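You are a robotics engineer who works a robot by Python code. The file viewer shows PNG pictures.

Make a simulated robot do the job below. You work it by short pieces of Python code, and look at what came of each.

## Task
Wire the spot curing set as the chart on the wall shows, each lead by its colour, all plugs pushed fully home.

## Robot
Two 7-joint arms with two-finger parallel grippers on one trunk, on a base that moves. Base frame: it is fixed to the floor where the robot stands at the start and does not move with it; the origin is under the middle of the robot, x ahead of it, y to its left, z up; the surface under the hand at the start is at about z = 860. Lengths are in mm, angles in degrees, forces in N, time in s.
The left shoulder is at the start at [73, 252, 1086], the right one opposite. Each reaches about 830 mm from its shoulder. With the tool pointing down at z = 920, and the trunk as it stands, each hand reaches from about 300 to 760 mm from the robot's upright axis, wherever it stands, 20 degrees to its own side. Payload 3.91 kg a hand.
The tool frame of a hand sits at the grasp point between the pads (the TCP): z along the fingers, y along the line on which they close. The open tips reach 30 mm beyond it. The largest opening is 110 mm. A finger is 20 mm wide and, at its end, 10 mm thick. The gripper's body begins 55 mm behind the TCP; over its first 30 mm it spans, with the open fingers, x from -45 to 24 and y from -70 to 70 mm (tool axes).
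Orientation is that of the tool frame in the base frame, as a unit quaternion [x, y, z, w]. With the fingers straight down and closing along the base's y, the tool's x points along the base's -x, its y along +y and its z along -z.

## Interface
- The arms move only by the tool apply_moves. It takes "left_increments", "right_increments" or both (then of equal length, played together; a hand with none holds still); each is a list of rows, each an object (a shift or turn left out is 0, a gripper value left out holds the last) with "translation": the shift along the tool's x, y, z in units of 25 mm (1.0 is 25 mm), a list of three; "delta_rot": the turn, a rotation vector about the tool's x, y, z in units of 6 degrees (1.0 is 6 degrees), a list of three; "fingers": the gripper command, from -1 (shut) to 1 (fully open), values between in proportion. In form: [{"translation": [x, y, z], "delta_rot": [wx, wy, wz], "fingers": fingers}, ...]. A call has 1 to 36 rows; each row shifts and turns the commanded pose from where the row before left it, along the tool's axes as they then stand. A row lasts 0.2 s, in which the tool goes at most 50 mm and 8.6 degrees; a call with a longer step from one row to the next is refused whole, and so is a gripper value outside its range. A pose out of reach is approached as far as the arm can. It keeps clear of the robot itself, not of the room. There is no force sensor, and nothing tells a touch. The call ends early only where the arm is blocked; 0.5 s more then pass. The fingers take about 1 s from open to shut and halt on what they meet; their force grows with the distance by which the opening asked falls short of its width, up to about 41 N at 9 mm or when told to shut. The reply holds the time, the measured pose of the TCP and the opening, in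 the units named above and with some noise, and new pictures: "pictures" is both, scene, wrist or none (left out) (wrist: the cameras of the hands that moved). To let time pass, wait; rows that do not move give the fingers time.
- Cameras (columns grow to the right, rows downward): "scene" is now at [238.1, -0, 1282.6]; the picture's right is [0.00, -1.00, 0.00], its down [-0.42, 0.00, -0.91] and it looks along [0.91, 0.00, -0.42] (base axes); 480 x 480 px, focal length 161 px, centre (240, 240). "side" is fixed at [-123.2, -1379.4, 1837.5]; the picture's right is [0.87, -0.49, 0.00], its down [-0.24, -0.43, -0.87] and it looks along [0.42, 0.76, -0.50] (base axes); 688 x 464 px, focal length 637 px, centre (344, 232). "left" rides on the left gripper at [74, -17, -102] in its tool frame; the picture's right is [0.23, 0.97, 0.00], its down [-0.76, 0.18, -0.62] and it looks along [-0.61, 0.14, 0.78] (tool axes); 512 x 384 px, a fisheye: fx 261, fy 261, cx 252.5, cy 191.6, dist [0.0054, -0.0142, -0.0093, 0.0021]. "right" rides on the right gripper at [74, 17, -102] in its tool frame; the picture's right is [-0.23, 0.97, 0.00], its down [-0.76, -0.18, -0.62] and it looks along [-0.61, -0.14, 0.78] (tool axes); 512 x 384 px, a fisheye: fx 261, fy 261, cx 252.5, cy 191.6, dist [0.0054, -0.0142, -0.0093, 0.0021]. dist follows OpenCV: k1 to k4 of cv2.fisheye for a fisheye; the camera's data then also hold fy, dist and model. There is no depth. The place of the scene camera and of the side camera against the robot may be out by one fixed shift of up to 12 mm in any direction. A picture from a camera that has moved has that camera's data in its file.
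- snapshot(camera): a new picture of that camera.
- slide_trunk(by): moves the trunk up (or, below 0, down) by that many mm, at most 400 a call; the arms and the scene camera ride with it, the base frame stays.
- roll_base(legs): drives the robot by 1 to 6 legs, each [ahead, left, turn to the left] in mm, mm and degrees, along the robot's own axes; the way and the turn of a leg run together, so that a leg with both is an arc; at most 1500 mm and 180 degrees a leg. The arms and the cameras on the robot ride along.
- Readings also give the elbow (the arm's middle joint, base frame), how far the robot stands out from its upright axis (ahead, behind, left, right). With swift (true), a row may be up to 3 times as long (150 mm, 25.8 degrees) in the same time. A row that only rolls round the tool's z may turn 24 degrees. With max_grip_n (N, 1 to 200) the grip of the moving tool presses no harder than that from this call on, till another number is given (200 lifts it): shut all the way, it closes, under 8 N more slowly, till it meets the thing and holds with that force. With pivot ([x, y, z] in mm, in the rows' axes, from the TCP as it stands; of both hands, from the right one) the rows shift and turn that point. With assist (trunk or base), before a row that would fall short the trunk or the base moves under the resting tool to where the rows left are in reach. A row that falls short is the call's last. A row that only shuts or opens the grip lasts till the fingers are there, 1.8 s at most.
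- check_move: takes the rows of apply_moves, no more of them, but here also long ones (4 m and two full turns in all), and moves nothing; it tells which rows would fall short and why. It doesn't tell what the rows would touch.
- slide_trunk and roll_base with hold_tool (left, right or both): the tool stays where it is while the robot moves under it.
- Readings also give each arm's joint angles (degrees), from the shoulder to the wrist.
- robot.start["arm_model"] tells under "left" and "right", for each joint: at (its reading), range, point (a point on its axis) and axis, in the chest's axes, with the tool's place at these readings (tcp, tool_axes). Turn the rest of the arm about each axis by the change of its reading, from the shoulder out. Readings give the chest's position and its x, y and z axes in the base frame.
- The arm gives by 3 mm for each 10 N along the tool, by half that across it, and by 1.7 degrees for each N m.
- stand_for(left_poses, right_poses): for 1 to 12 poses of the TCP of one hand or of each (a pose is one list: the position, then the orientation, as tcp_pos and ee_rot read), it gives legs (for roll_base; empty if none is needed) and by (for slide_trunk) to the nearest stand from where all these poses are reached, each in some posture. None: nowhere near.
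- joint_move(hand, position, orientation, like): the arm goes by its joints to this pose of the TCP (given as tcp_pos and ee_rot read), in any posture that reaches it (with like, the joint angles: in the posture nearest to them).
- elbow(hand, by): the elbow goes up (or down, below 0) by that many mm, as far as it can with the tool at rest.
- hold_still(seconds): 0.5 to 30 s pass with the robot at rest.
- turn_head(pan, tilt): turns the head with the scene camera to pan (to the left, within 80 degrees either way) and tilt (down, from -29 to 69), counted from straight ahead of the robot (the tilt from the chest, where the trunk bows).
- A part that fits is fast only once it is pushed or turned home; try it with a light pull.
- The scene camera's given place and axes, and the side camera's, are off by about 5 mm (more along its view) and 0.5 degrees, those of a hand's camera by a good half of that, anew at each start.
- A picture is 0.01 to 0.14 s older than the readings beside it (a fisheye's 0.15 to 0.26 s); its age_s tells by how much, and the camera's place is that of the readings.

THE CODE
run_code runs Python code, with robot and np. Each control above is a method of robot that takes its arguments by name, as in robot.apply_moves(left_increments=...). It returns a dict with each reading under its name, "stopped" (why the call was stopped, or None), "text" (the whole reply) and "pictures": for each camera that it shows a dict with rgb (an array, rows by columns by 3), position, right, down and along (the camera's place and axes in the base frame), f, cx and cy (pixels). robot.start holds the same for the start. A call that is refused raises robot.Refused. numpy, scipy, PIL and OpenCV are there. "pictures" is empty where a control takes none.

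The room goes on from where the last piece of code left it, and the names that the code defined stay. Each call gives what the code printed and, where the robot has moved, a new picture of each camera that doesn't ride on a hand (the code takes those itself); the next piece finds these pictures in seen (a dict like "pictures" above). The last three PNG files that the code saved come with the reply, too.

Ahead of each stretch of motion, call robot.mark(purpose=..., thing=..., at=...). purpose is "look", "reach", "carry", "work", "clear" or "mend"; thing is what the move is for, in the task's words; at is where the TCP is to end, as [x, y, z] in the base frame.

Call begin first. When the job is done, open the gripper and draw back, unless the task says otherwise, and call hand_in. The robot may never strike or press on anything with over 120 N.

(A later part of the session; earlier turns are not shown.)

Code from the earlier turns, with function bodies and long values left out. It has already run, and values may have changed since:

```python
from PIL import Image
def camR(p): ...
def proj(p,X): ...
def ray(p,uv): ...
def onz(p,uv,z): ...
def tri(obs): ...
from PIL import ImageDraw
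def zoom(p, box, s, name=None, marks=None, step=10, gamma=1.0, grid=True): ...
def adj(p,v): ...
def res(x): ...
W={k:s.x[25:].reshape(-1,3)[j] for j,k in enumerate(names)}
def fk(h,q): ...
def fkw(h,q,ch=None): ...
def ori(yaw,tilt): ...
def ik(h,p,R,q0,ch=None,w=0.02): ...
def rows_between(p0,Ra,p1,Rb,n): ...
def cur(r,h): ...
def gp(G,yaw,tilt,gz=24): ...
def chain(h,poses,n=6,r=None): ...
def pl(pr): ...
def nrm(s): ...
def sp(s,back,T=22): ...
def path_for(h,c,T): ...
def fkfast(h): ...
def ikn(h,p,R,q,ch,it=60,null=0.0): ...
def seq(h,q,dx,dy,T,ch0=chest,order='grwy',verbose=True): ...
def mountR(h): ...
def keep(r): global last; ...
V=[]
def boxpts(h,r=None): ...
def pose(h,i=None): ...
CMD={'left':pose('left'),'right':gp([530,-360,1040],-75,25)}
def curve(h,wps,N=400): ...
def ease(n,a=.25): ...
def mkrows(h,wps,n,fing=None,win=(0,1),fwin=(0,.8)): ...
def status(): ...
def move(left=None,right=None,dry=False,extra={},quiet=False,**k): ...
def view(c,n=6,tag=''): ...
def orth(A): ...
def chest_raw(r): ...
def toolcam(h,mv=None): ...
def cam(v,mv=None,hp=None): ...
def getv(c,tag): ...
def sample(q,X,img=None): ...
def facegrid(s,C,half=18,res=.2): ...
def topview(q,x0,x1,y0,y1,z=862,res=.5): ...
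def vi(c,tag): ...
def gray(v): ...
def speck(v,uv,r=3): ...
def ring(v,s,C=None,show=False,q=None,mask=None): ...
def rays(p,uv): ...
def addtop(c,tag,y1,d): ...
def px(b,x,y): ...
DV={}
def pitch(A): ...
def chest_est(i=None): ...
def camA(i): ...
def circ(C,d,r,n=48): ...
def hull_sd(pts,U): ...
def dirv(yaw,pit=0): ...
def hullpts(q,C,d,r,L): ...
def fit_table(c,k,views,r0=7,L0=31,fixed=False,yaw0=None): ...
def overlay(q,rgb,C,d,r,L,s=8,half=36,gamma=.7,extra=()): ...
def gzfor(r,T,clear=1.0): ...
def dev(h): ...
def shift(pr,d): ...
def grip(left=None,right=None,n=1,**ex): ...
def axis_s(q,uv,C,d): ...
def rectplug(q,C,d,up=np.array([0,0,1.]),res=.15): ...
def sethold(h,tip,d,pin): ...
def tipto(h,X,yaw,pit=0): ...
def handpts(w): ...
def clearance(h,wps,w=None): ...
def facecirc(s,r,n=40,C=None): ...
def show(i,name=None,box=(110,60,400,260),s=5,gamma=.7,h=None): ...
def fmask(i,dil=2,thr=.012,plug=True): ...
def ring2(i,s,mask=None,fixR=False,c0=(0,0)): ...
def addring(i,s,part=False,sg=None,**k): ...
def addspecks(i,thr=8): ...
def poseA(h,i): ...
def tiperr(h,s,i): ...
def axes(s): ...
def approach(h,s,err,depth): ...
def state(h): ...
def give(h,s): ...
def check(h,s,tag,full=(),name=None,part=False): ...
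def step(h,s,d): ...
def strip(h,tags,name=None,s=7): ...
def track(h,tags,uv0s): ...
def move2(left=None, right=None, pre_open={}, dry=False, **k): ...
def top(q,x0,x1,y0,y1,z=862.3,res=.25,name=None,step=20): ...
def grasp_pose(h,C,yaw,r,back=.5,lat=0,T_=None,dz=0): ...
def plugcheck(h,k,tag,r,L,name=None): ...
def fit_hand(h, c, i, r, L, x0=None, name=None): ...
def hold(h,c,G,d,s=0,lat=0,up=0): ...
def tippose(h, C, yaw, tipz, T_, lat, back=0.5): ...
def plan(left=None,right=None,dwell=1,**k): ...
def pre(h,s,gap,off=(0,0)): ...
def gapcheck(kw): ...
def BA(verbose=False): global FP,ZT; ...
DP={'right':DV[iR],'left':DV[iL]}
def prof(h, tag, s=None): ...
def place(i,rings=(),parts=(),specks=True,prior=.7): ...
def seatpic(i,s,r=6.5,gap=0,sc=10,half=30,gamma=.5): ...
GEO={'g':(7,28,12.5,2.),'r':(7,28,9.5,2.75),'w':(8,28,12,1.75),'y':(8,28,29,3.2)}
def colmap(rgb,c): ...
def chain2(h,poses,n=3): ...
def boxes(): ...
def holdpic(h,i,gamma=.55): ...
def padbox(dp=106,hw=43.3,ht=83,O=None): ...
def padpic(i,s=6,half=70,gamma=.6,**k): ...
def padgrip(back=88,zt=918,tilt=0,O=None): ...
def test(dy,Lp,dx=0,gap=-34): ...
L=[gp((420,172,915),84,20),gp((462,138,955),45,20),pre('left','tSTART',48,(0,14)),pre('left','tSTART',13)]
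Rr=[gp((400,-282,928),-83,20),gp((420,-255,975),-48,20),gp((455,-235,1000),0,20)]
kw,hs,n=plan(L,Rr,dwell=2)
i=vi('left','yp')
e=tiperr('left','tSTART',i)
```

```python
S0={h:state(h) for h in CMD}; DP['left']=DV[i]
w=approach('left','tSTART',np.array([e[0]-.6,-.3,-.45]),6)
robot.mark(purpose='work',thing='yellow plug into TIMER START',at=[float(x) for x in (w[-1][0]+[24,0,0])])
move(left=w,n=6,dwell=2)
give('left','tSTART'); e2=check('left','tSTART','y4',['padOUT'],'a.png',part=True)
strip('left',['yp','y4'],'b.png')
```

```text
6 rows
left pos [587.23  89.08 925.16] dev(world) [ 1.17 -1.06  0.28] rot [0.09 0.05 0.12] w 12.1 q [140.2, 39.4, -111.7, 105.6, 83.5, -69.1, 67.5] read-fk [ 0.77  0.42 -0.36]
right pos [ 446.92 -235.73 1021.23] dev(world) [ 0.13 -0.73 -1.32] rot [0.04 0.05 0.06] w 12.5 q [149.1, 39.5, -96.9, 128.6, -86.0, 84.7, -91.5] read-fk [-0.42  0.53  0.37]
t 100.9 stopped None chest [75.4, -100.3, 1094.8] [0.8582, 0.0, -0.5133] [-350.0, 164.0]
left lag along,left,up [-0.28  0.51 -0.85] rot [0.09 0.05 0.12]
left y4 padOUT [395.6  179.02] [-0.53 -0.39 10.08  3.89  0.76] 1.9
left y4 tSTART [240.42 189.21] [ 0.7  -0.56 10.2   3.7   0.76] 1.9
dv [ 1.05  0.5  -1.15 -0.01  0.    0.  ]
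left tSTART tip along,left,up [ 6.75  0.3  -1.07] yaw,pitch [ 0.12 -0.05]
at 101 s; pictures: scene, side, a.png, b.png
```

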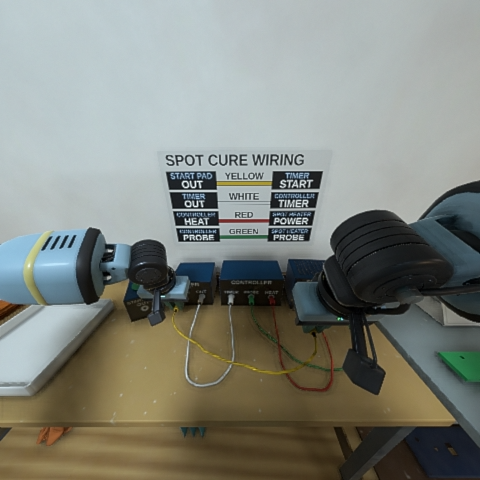

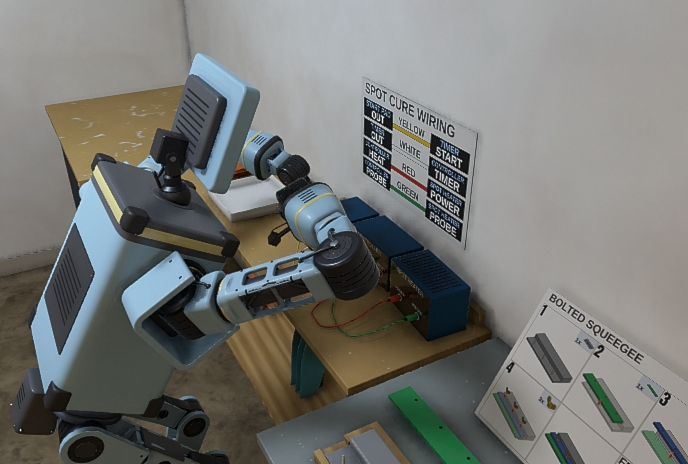

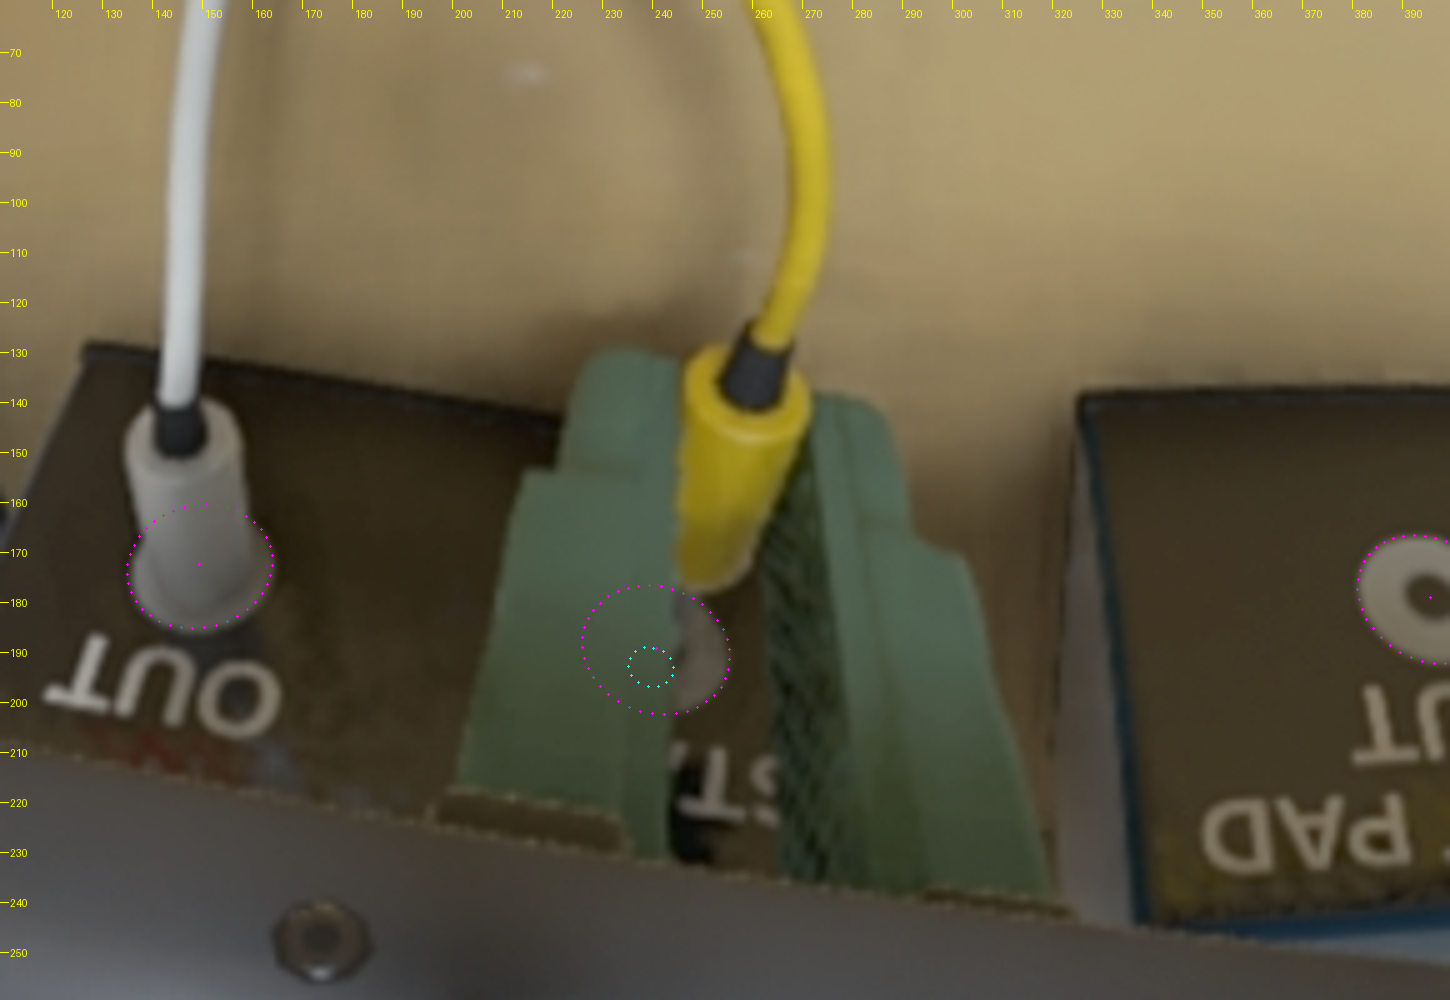

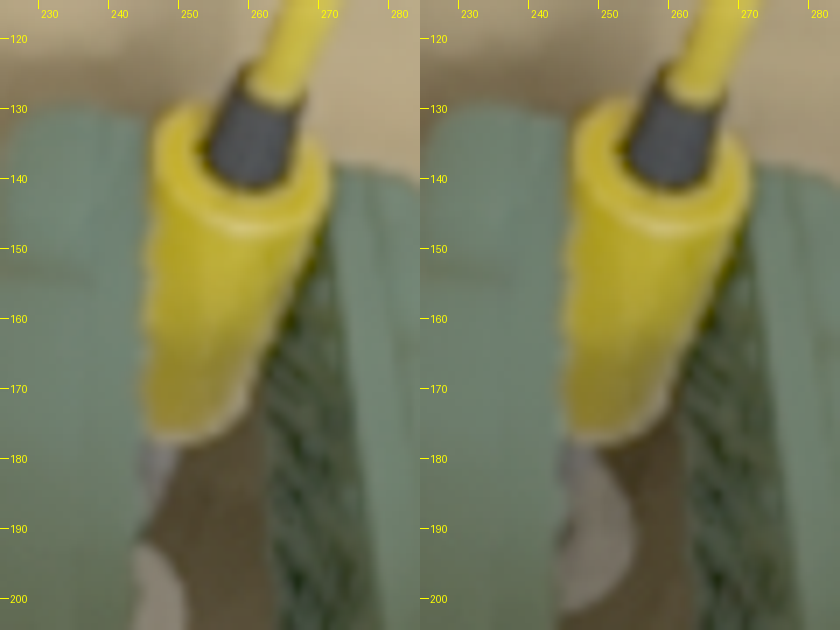

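```python
S0={h:state(h) for h in CMD}; DP['left']=DV[vi('left','y4')]
move(left=step('left','tSTART',[28.6,-.1,.4]),n=7,dwell=2)
give('left','tSTART'); e3=check('left','tSTART','y6',['padOUT'],'a.png')
strip('left',['y4','y6','w6','r6'],'b.png'); prof('left','y6'); prof('left','w6'); prof('left','r6')
```

```text
7 rows
left pos [612.54  89.82 926.12] dev(world) [-2.11 -0.25  0.84] rot [0.23 0.62 0.17] w 12.1 q [138.7, 36.9, -111.4, 98.8, 85.4, -68.6, 63.0] read-fk [-0.14 -0.22 -0.62]
right pos [ 446.72 -235.67 1022.11] dev(world) [-0.07 -0.67 -0.44] rot [ 0.07 -0.01  0.08] w 12.5 q [148.8, 39.5, -97.1, 128.7, -86.3, 84.5, -91.4] read-fk [-0.12 -0.83  0.19]
t 102.9 stopped None chest [74.6, -101.4, 1095.6] [0.8599, -0.0001, -0.5104] [-350.0, 164.0]
left lag along,left,up [-3.28  0.81  0.56] rot [0.23 0.62 0.17]
left y6 padOUT [416.99 155.92] [ 0.21 -1.39 10.02  3.81  0.78] 2.9
dv [ 0.26  0.6  -1.67 -0.03  0.01  0.03]
left tSTART tip along,left,up [31.03  1.24 -1.17] yaw,pitch [ 0.2  -0.63]
left y6 sum [113, 108, 104, 103, 101, 92, 62, 44, 44, 50, 52, 35, 15, 13, 14, 15, 15, 16, 16, 26, 56, 88]
left w6 sum [139, 129, 112, 84, 52, 48, 51, 37, 20, 20, 22, 27, 45, 71, 81, 83, 81, 76, 75, 78, 83, 88]
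left r6 sum [40, 44, 44, 42, 46, 57, 49, 42, 42, 42, 20, 7, 5, 5, 15, 47, 66, 48, 18, 5, 6, 25]
at 103 s; pictures: scene, side, a.png, b.png
```

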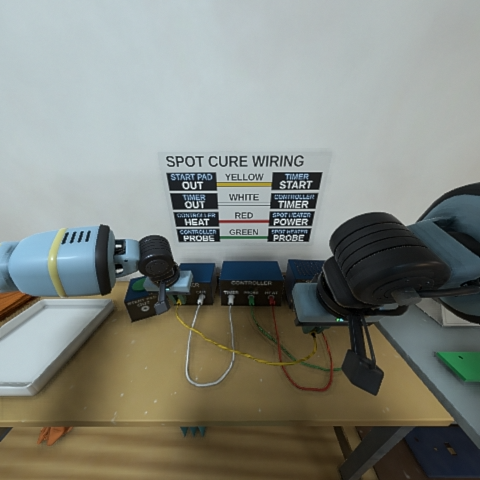

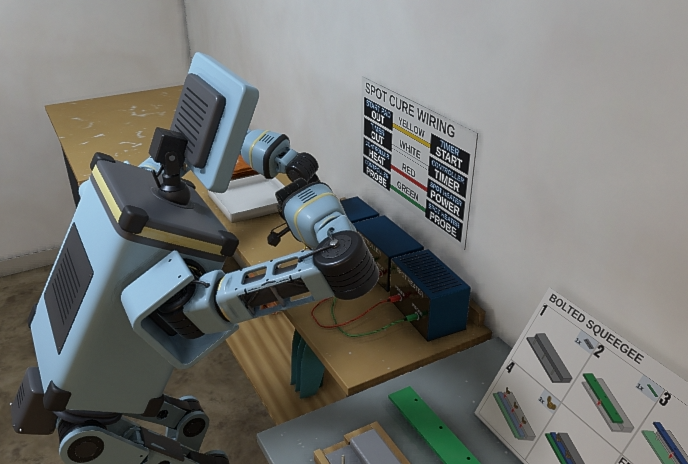

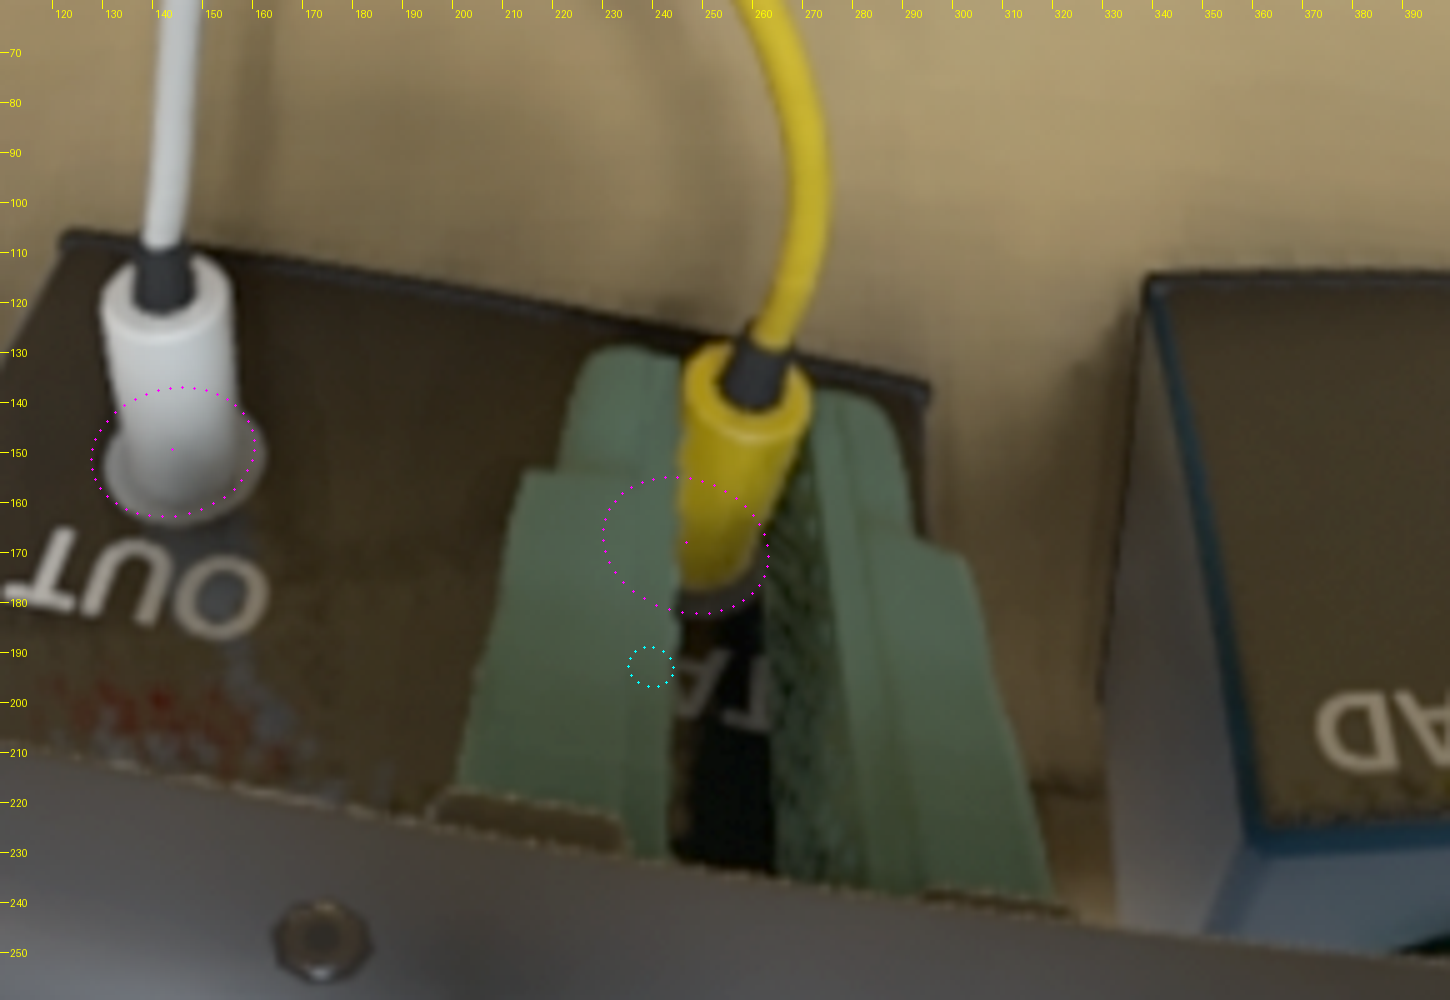

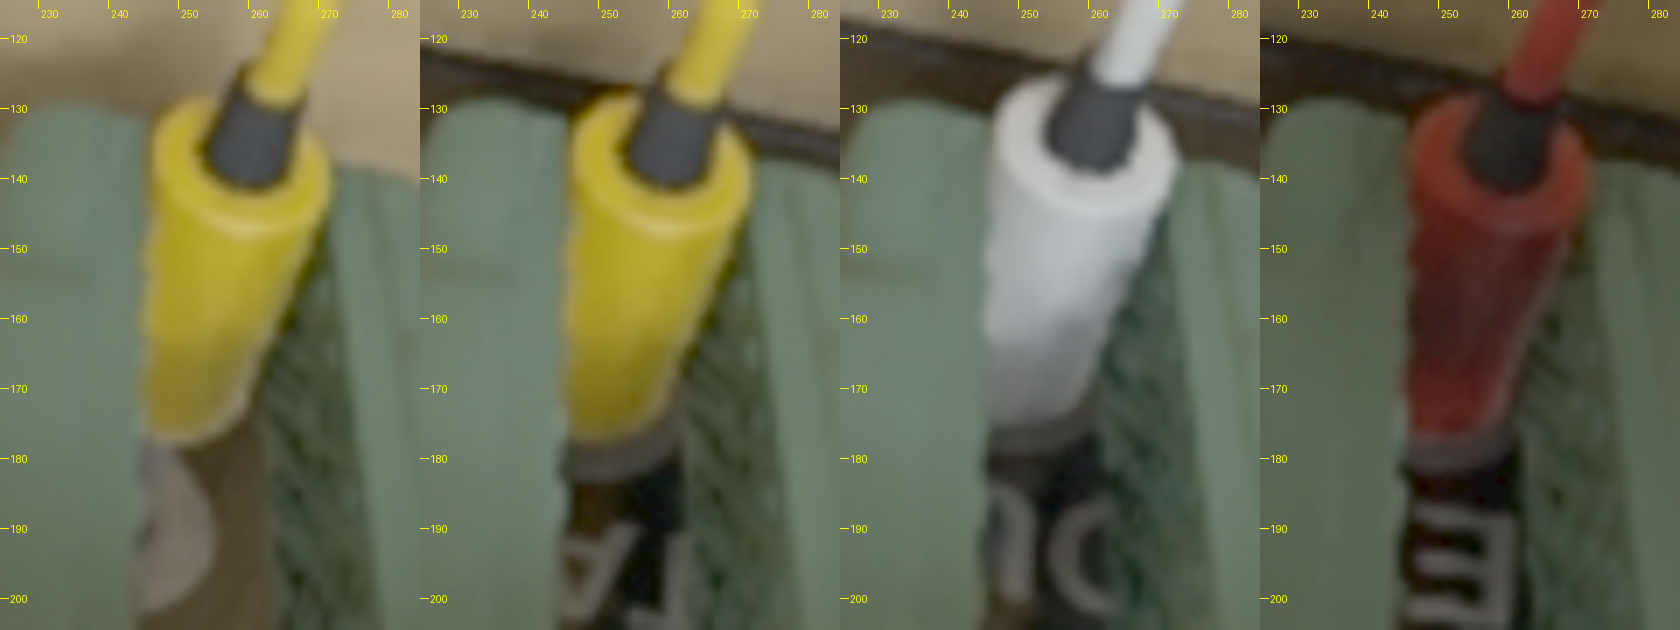

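```python
i=vi('left','y6')
Image.fromarray((255*(V[i]['rgb']/255.)**.7).astype(np.uint8)).resize((1536,1152),Image.BICUBIC).save('a.png')
def tbox():
    P=[]
    for a,b in(('tBL','tBR'),('tBL','tTL'),('tBR','tTR'),('tTL','tTR'),('pBL','pBR'),('pBR','pTR'),('pBL','pTL'),('pTL','pTR'),('cBL','cBR'),('cBL','cTL')): P+=list(np.linspace(W[a],W[b],25))
    return np.array(P)
def allpic(i,box=(0,20,500,260),s=4):
    q=camA(i); im=show(i,box=box,s=s); dr=ImageDraw.Draw(im)
    for u in (proj(q,np.vstack([tbox()]+[W[k] for k in W if k[0]=='s']))-box[:2]+.5)*s: dr.ellipse([u[0]-1,u[1]-1,u[0]+1,u[1]+1],fill=(0,255,255))
    return np.array(im)
Image.fromarray(np.vstack([allpic(vi('left','y4'),(0,20,490,230)),allpic(i,(0,20,490,230))])).save('b.png')
sc=view('scene',6,'y6s')
Image.fromarray(np.vstack([np.array(zoom(V[j],(120,255,280,325),12,gamma=.7)) for j in(82,len(V)-1)])).save('c.png')
```

```text
at 103 s; pictures: a.png, b.png, c.png
```

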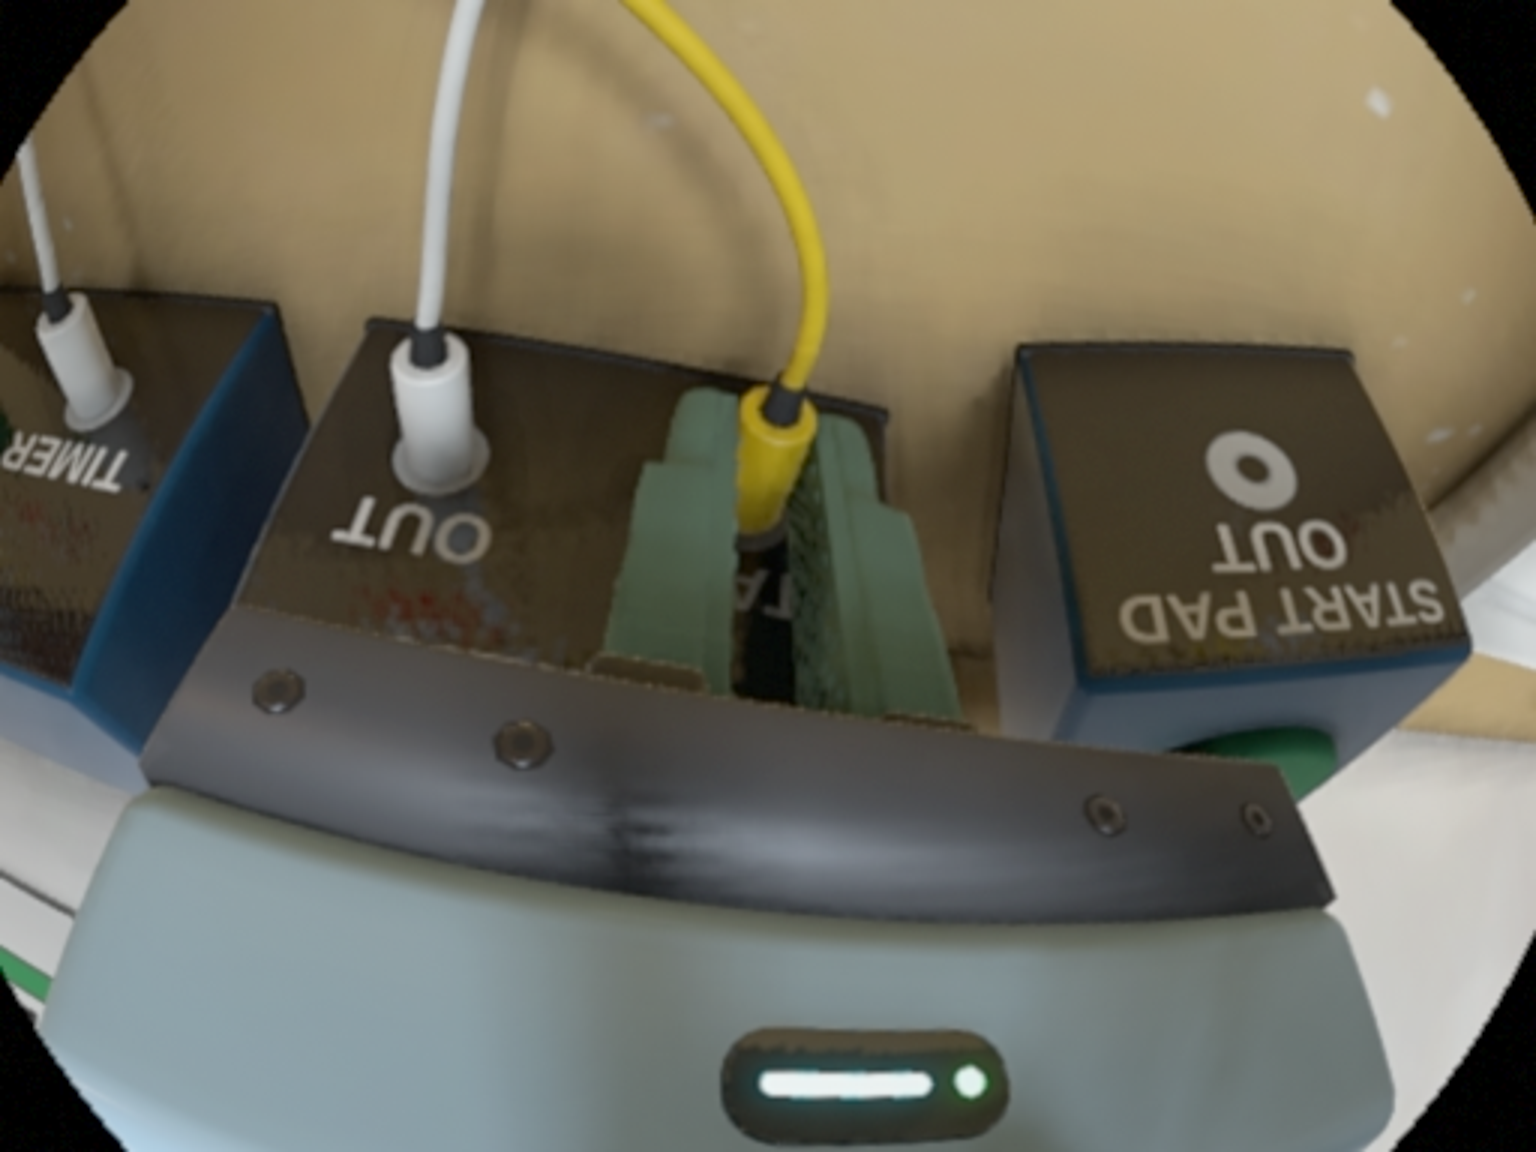

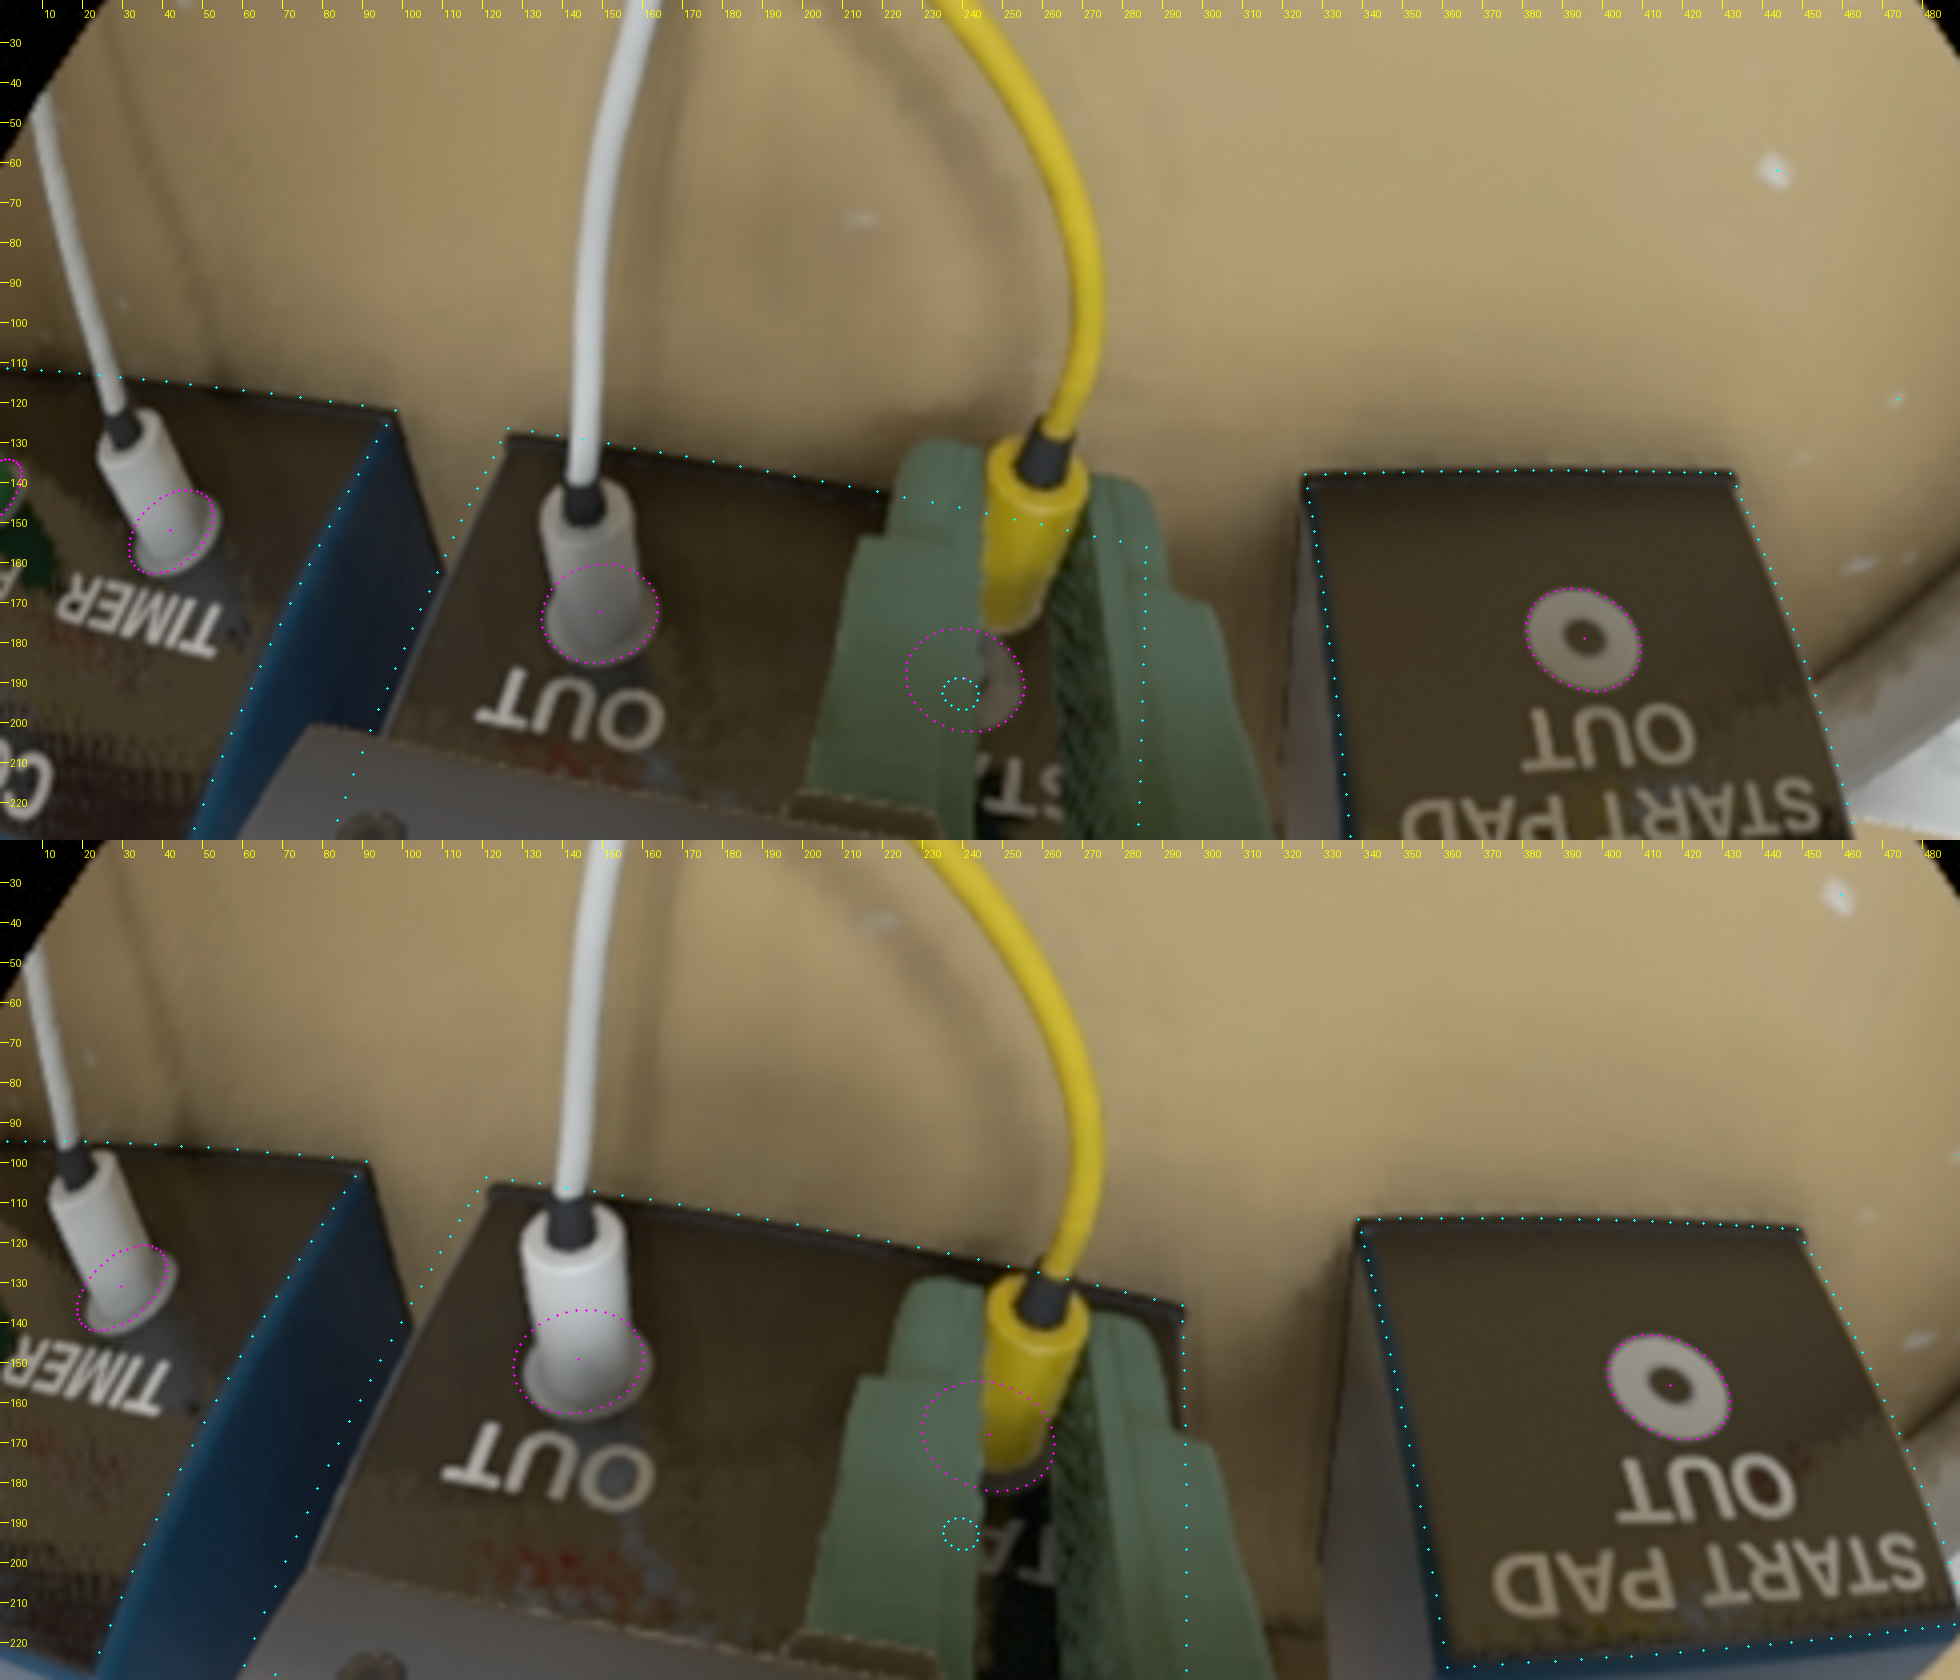

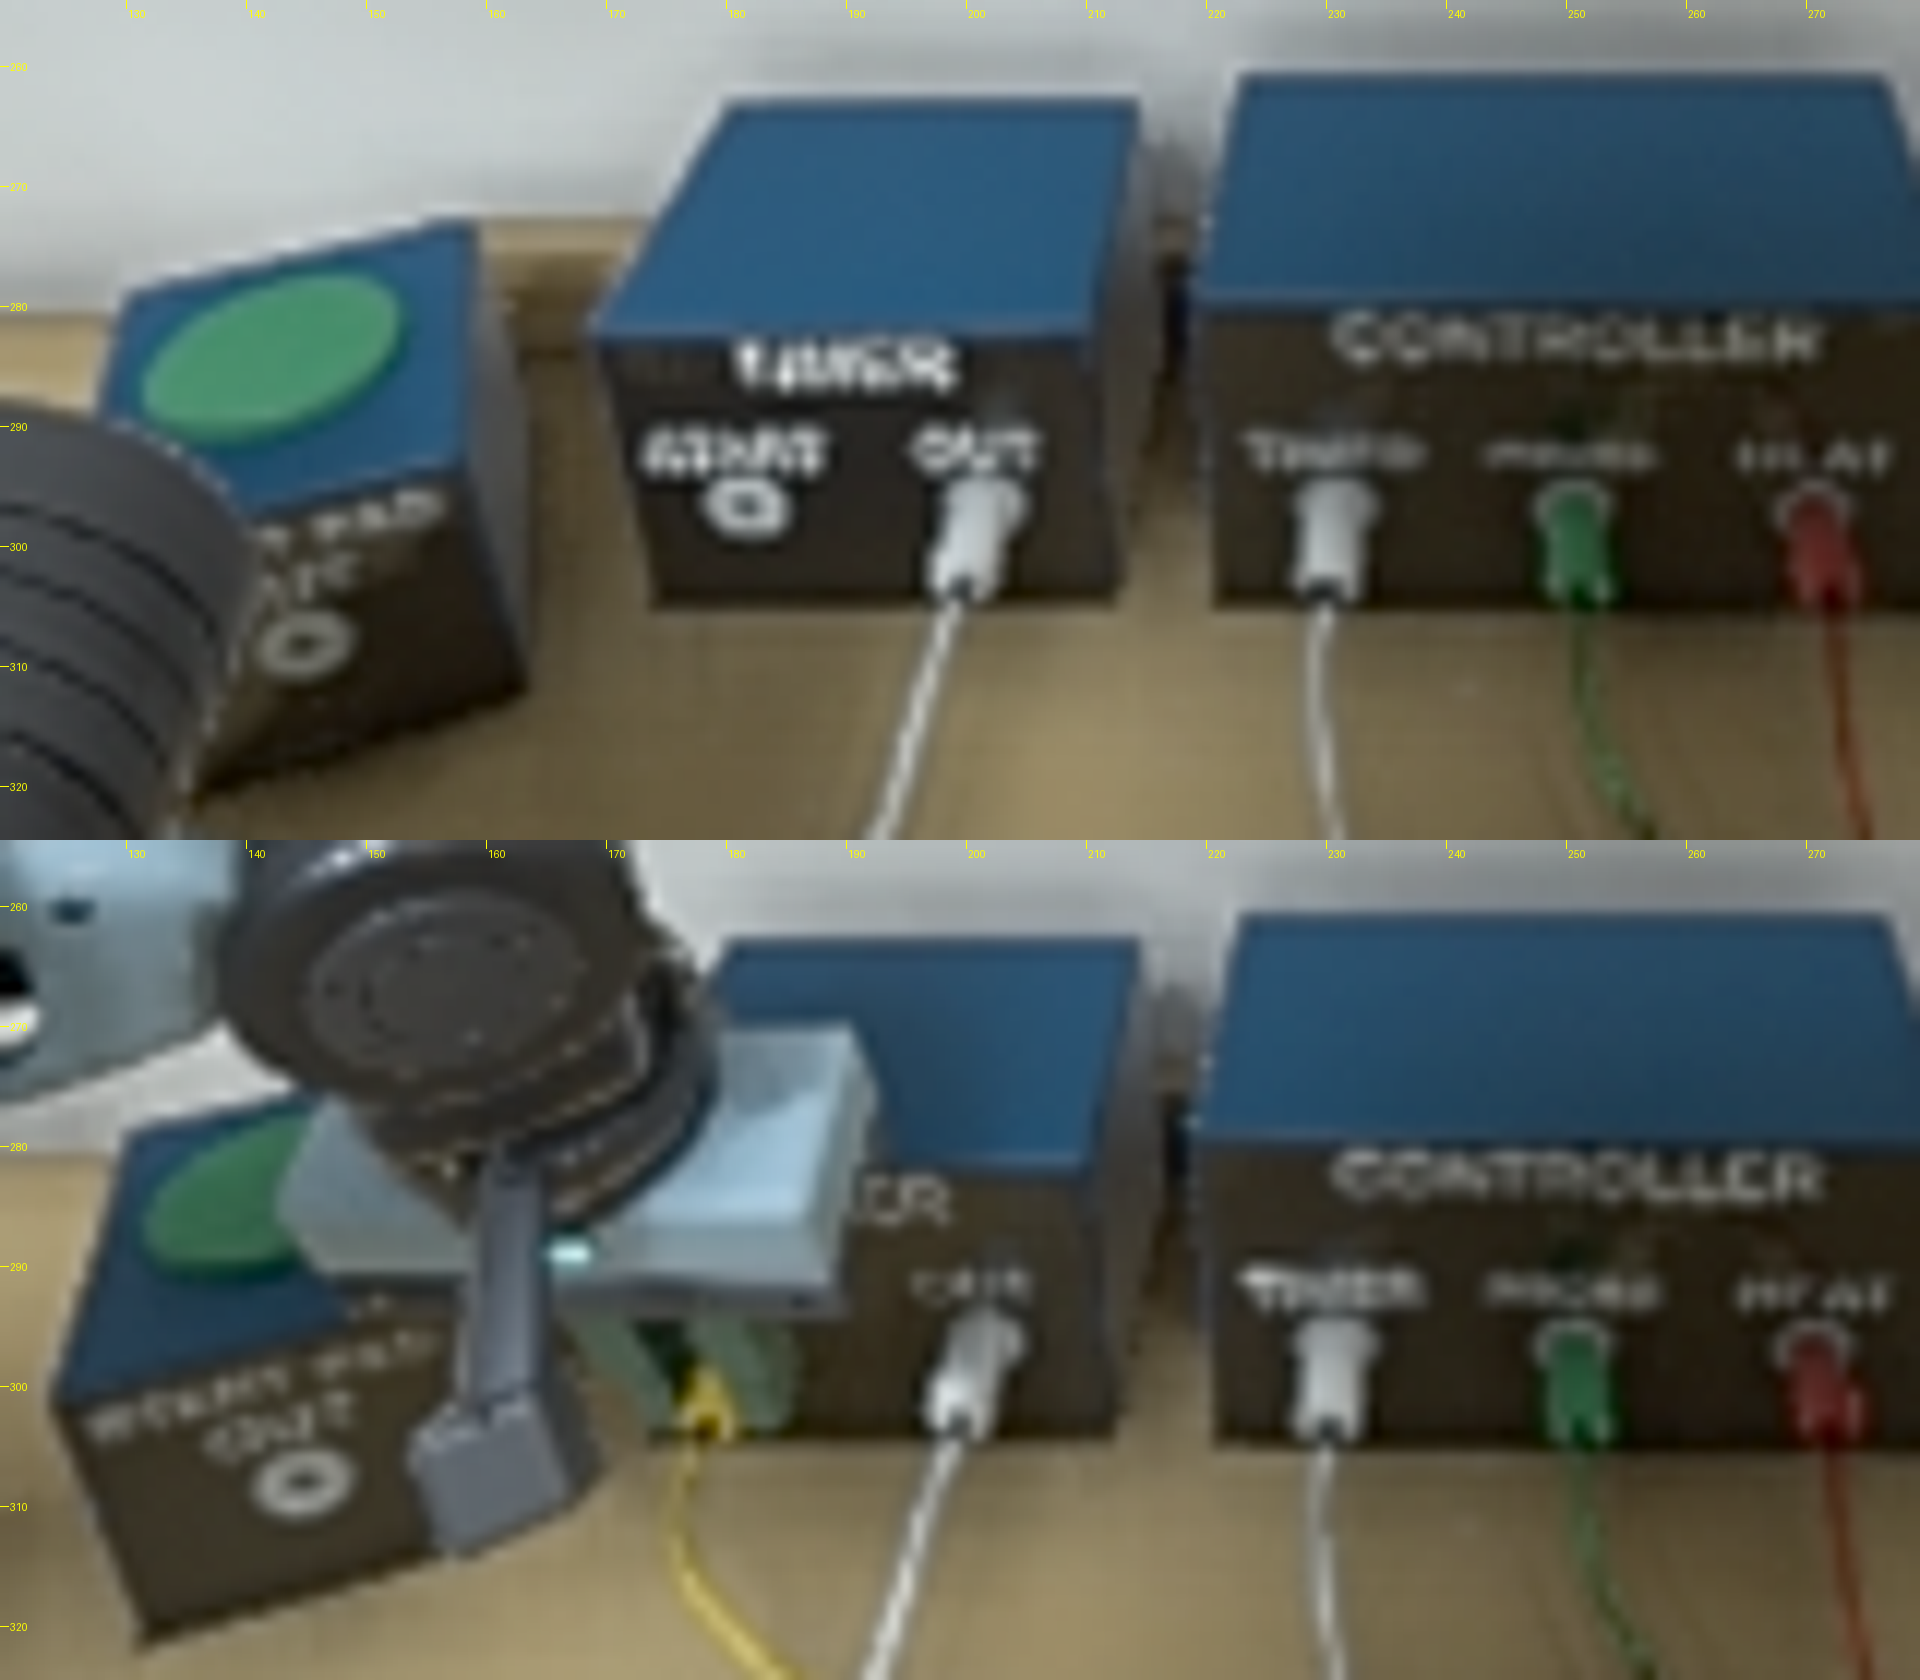

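```python
move(left=step('left','tSTART',[3,0,0]),n=3,dwell=2)
give('left','tSTART'); DP['left']=DV[vi('left','y6')]; e3=check('left','tSTART','y6b',['padOUT'],'a.png')
strip('left',['y6','y6b','w6','r6'],'b.png'); prof('left','y6'); prof('left','y6b')
```

```text
3 rows
left pos [614.36  88.85 926.18] dev(world) [-3.3  -1.22  0.9 ] rot [0.28 0.82 0.15] w 12.1 q [138.5, 36.5, -111.3, 98.1, 85.7, -68.7, 62.6] read-fk [-1.16  0.65 -0.98]
right pos [ 446.66 -235.63 1022.65] dev(world) [-0.13 -0.63  0.1 ] rot [ 0.06 -0.04  0.08] w 12.5 q [148.8, 39.5, -97.1, 128.7, -86.3, 84.5, -91.4] read-fk [-0.46 -0.67 -0.05]
t 104.1 stopped None chest [74.1, -101.3, 1095.6] [0.8602, 0.0, -0.51] [-350.0, 164.0]
left lag along,left,up [-4.47 -0.16  0.62] rot [0.28 0.82 0.15]
left y6b padOUT [418.72 153.95] [ 0.78 -1.11 10.07  3.81  0.77] 3.2
dv [-0.03  1.05 -1.38 -0.01  0.01  0.03]
left tSTART tip along,left,up [32.46  0.72 -1.02] yaw,pitch [ 0.19 -0.83]
left y6 sum [113, 108, 104, 103, 101, 92, 62, 44, 44, 50, 52, 35, 15, 13, 14, 15, 15, 16, 16, 26, 56, 88]
left y6b sum [123, 120, 115, 111, 104, 93, 65, 48, 49, 44, 25, 16, 16, 17, 17, 16, 18, 26, 55, 76, 71, 47]
at 104 s; pictures: scene, side, a.png, b.png
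```

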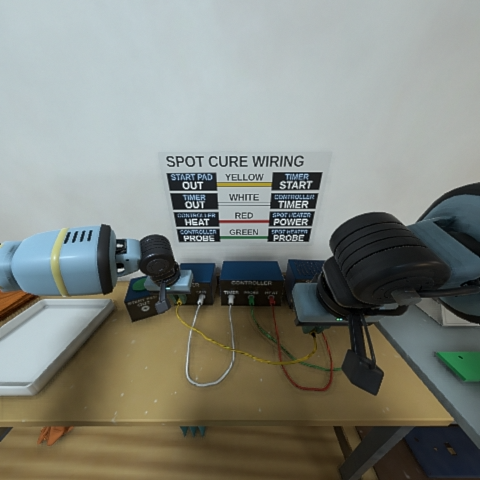

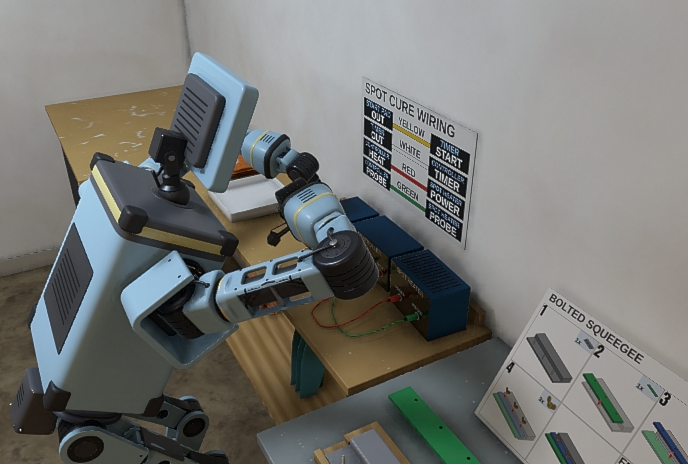

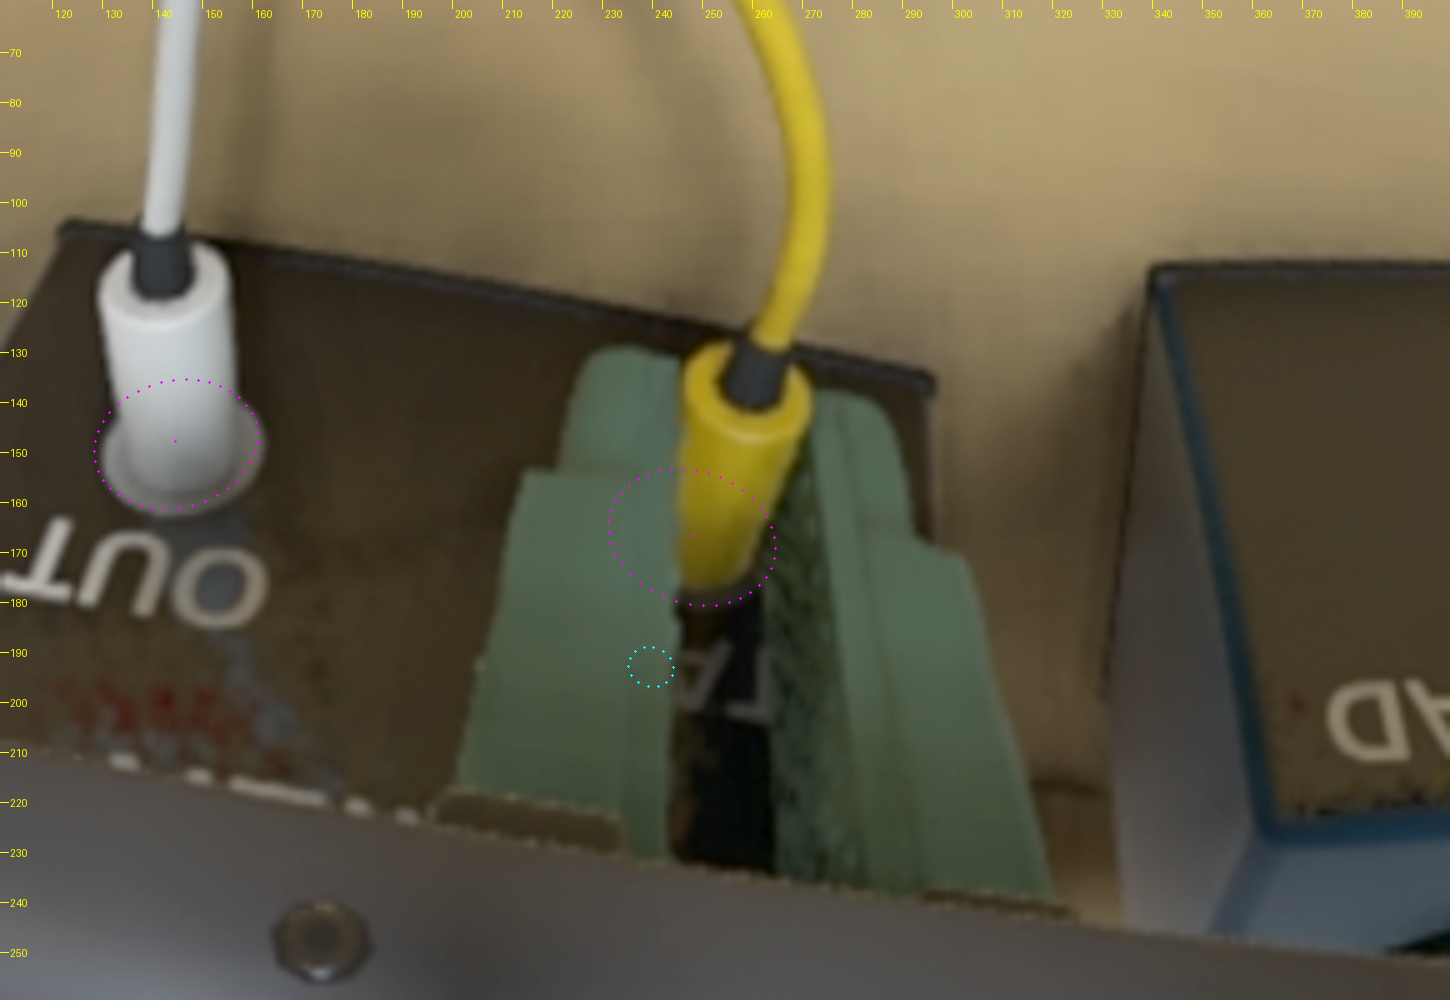

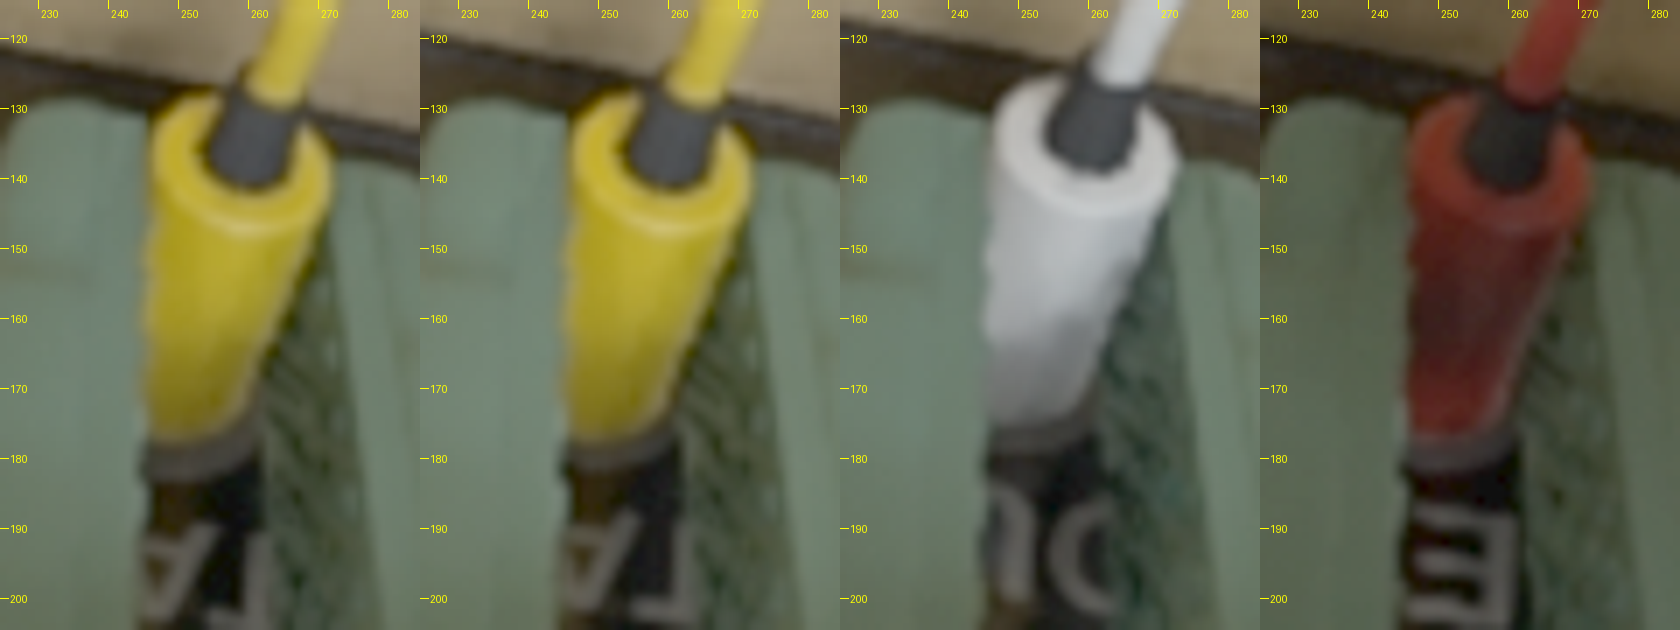

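```python
move(left=step('left','tSTART',[-7,0,0]),n=3,dwell=2)
give('left','tSTART'); view('left',8,'y7')
strip('left',['y6','y6b','y7'],'b.png'); prof('left','y6b'); prof('left','y7')
for h in('left','right'):
    for t in('g5','g6','g7'): prof(h,t)
print(GEO)
Image.fromarray(np.vstack([strip('left',['g5','g6','g7','r7']),strip('right',['g5','g6','g7','r7'])])).save('c.png')
```

```text
3 rows
left pos [612.65  89.61 924.6 ] dev(world) [ 1.99 -0.45 -0.68] rot [0.16 0.03 0.36] w 12.1 q [138.6, 37.1, -111.3, 99.3, 84.5, -68.4, 63.8] read-fk [-0.25 -1.11 -0.5 ]
right pos [ 446.81 -235.73 1020.88] dev(world) [ 0.01 -0.73 -1.67] rot [0.06 0.06 0.07] w 12.5 q [148.8, 39.5, -97.1, 128.7, -86.3, 84.5, -91.4] read-fk [ 1.49 -0.47 -0.48]
t 105.2 stopped None chest [75.8, -101.0, 1096.3] [0.8594, -0.0002, -0.5114] [-350.0, 164.0]
left lag along,left,up [ 0.82  0.6  -0.96] rot [0.16 0.03 0.36]
left y6b sum [123, 120, 115, 111, 104, 93, 65, 48, 49, 44, 25, 16, 16, 17, 17, 16, 18, 26, 55, 76, 71, 47]
left y7 sum [93, 89, 84, 80, 77, 75, 55, 41, 43, 45, 25, 13, 13, 13, 14, 13, 15, 16, 27, 58, 74, 62]
left g5 sum [31, 30, 34, 43, 54, 55, 56, 57, 58, 60, 64, 64, 63, 66, 67, 41, 9, 4, 5, 5, 4, 10]
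left g6 sum [32, 34, 34, 39, 38, 19, 15, 17, 16, 9, 5, 4, 4, 3, 7, 27, 46, 47, 31, 17, 9, 7]
left g7 sum [32, 32, 31, 38, 42, 25, 16, 18, 15, 6, 4, 4, 3, 3, 10, 33, 46, 36, 20, 12, 8, 8]
right g5 sum [32, 32, 33, 35, 36, 38, 40, 42, 42, 42, 40, 40, 41, 37, 24, 12, 6, 5, 5, 10, 22, 39]
right g6 sum [29, 30, 31, 32, 33, 34, 34, 35, 37, 38, 37, 37, 36, 30, 17, 6, 4, 3, 9, 21, 35, 42]
right g7 sum [31, 31, 34, 34, 35, 37, 37, 39, 41, 44, 45, 46, 44, 36, 21, 9, 3, 5, 8, 21, 39, 51]
{'g': (7, 28, 12.5, 2.0), 'r': (7, 28, 9.5, 2.75), 'w': (7, 28, 12, 1.9), 'y': (7, 28, 30, 3.2)}
at 105 s; pictures: scene, side, b.png, c.png
```

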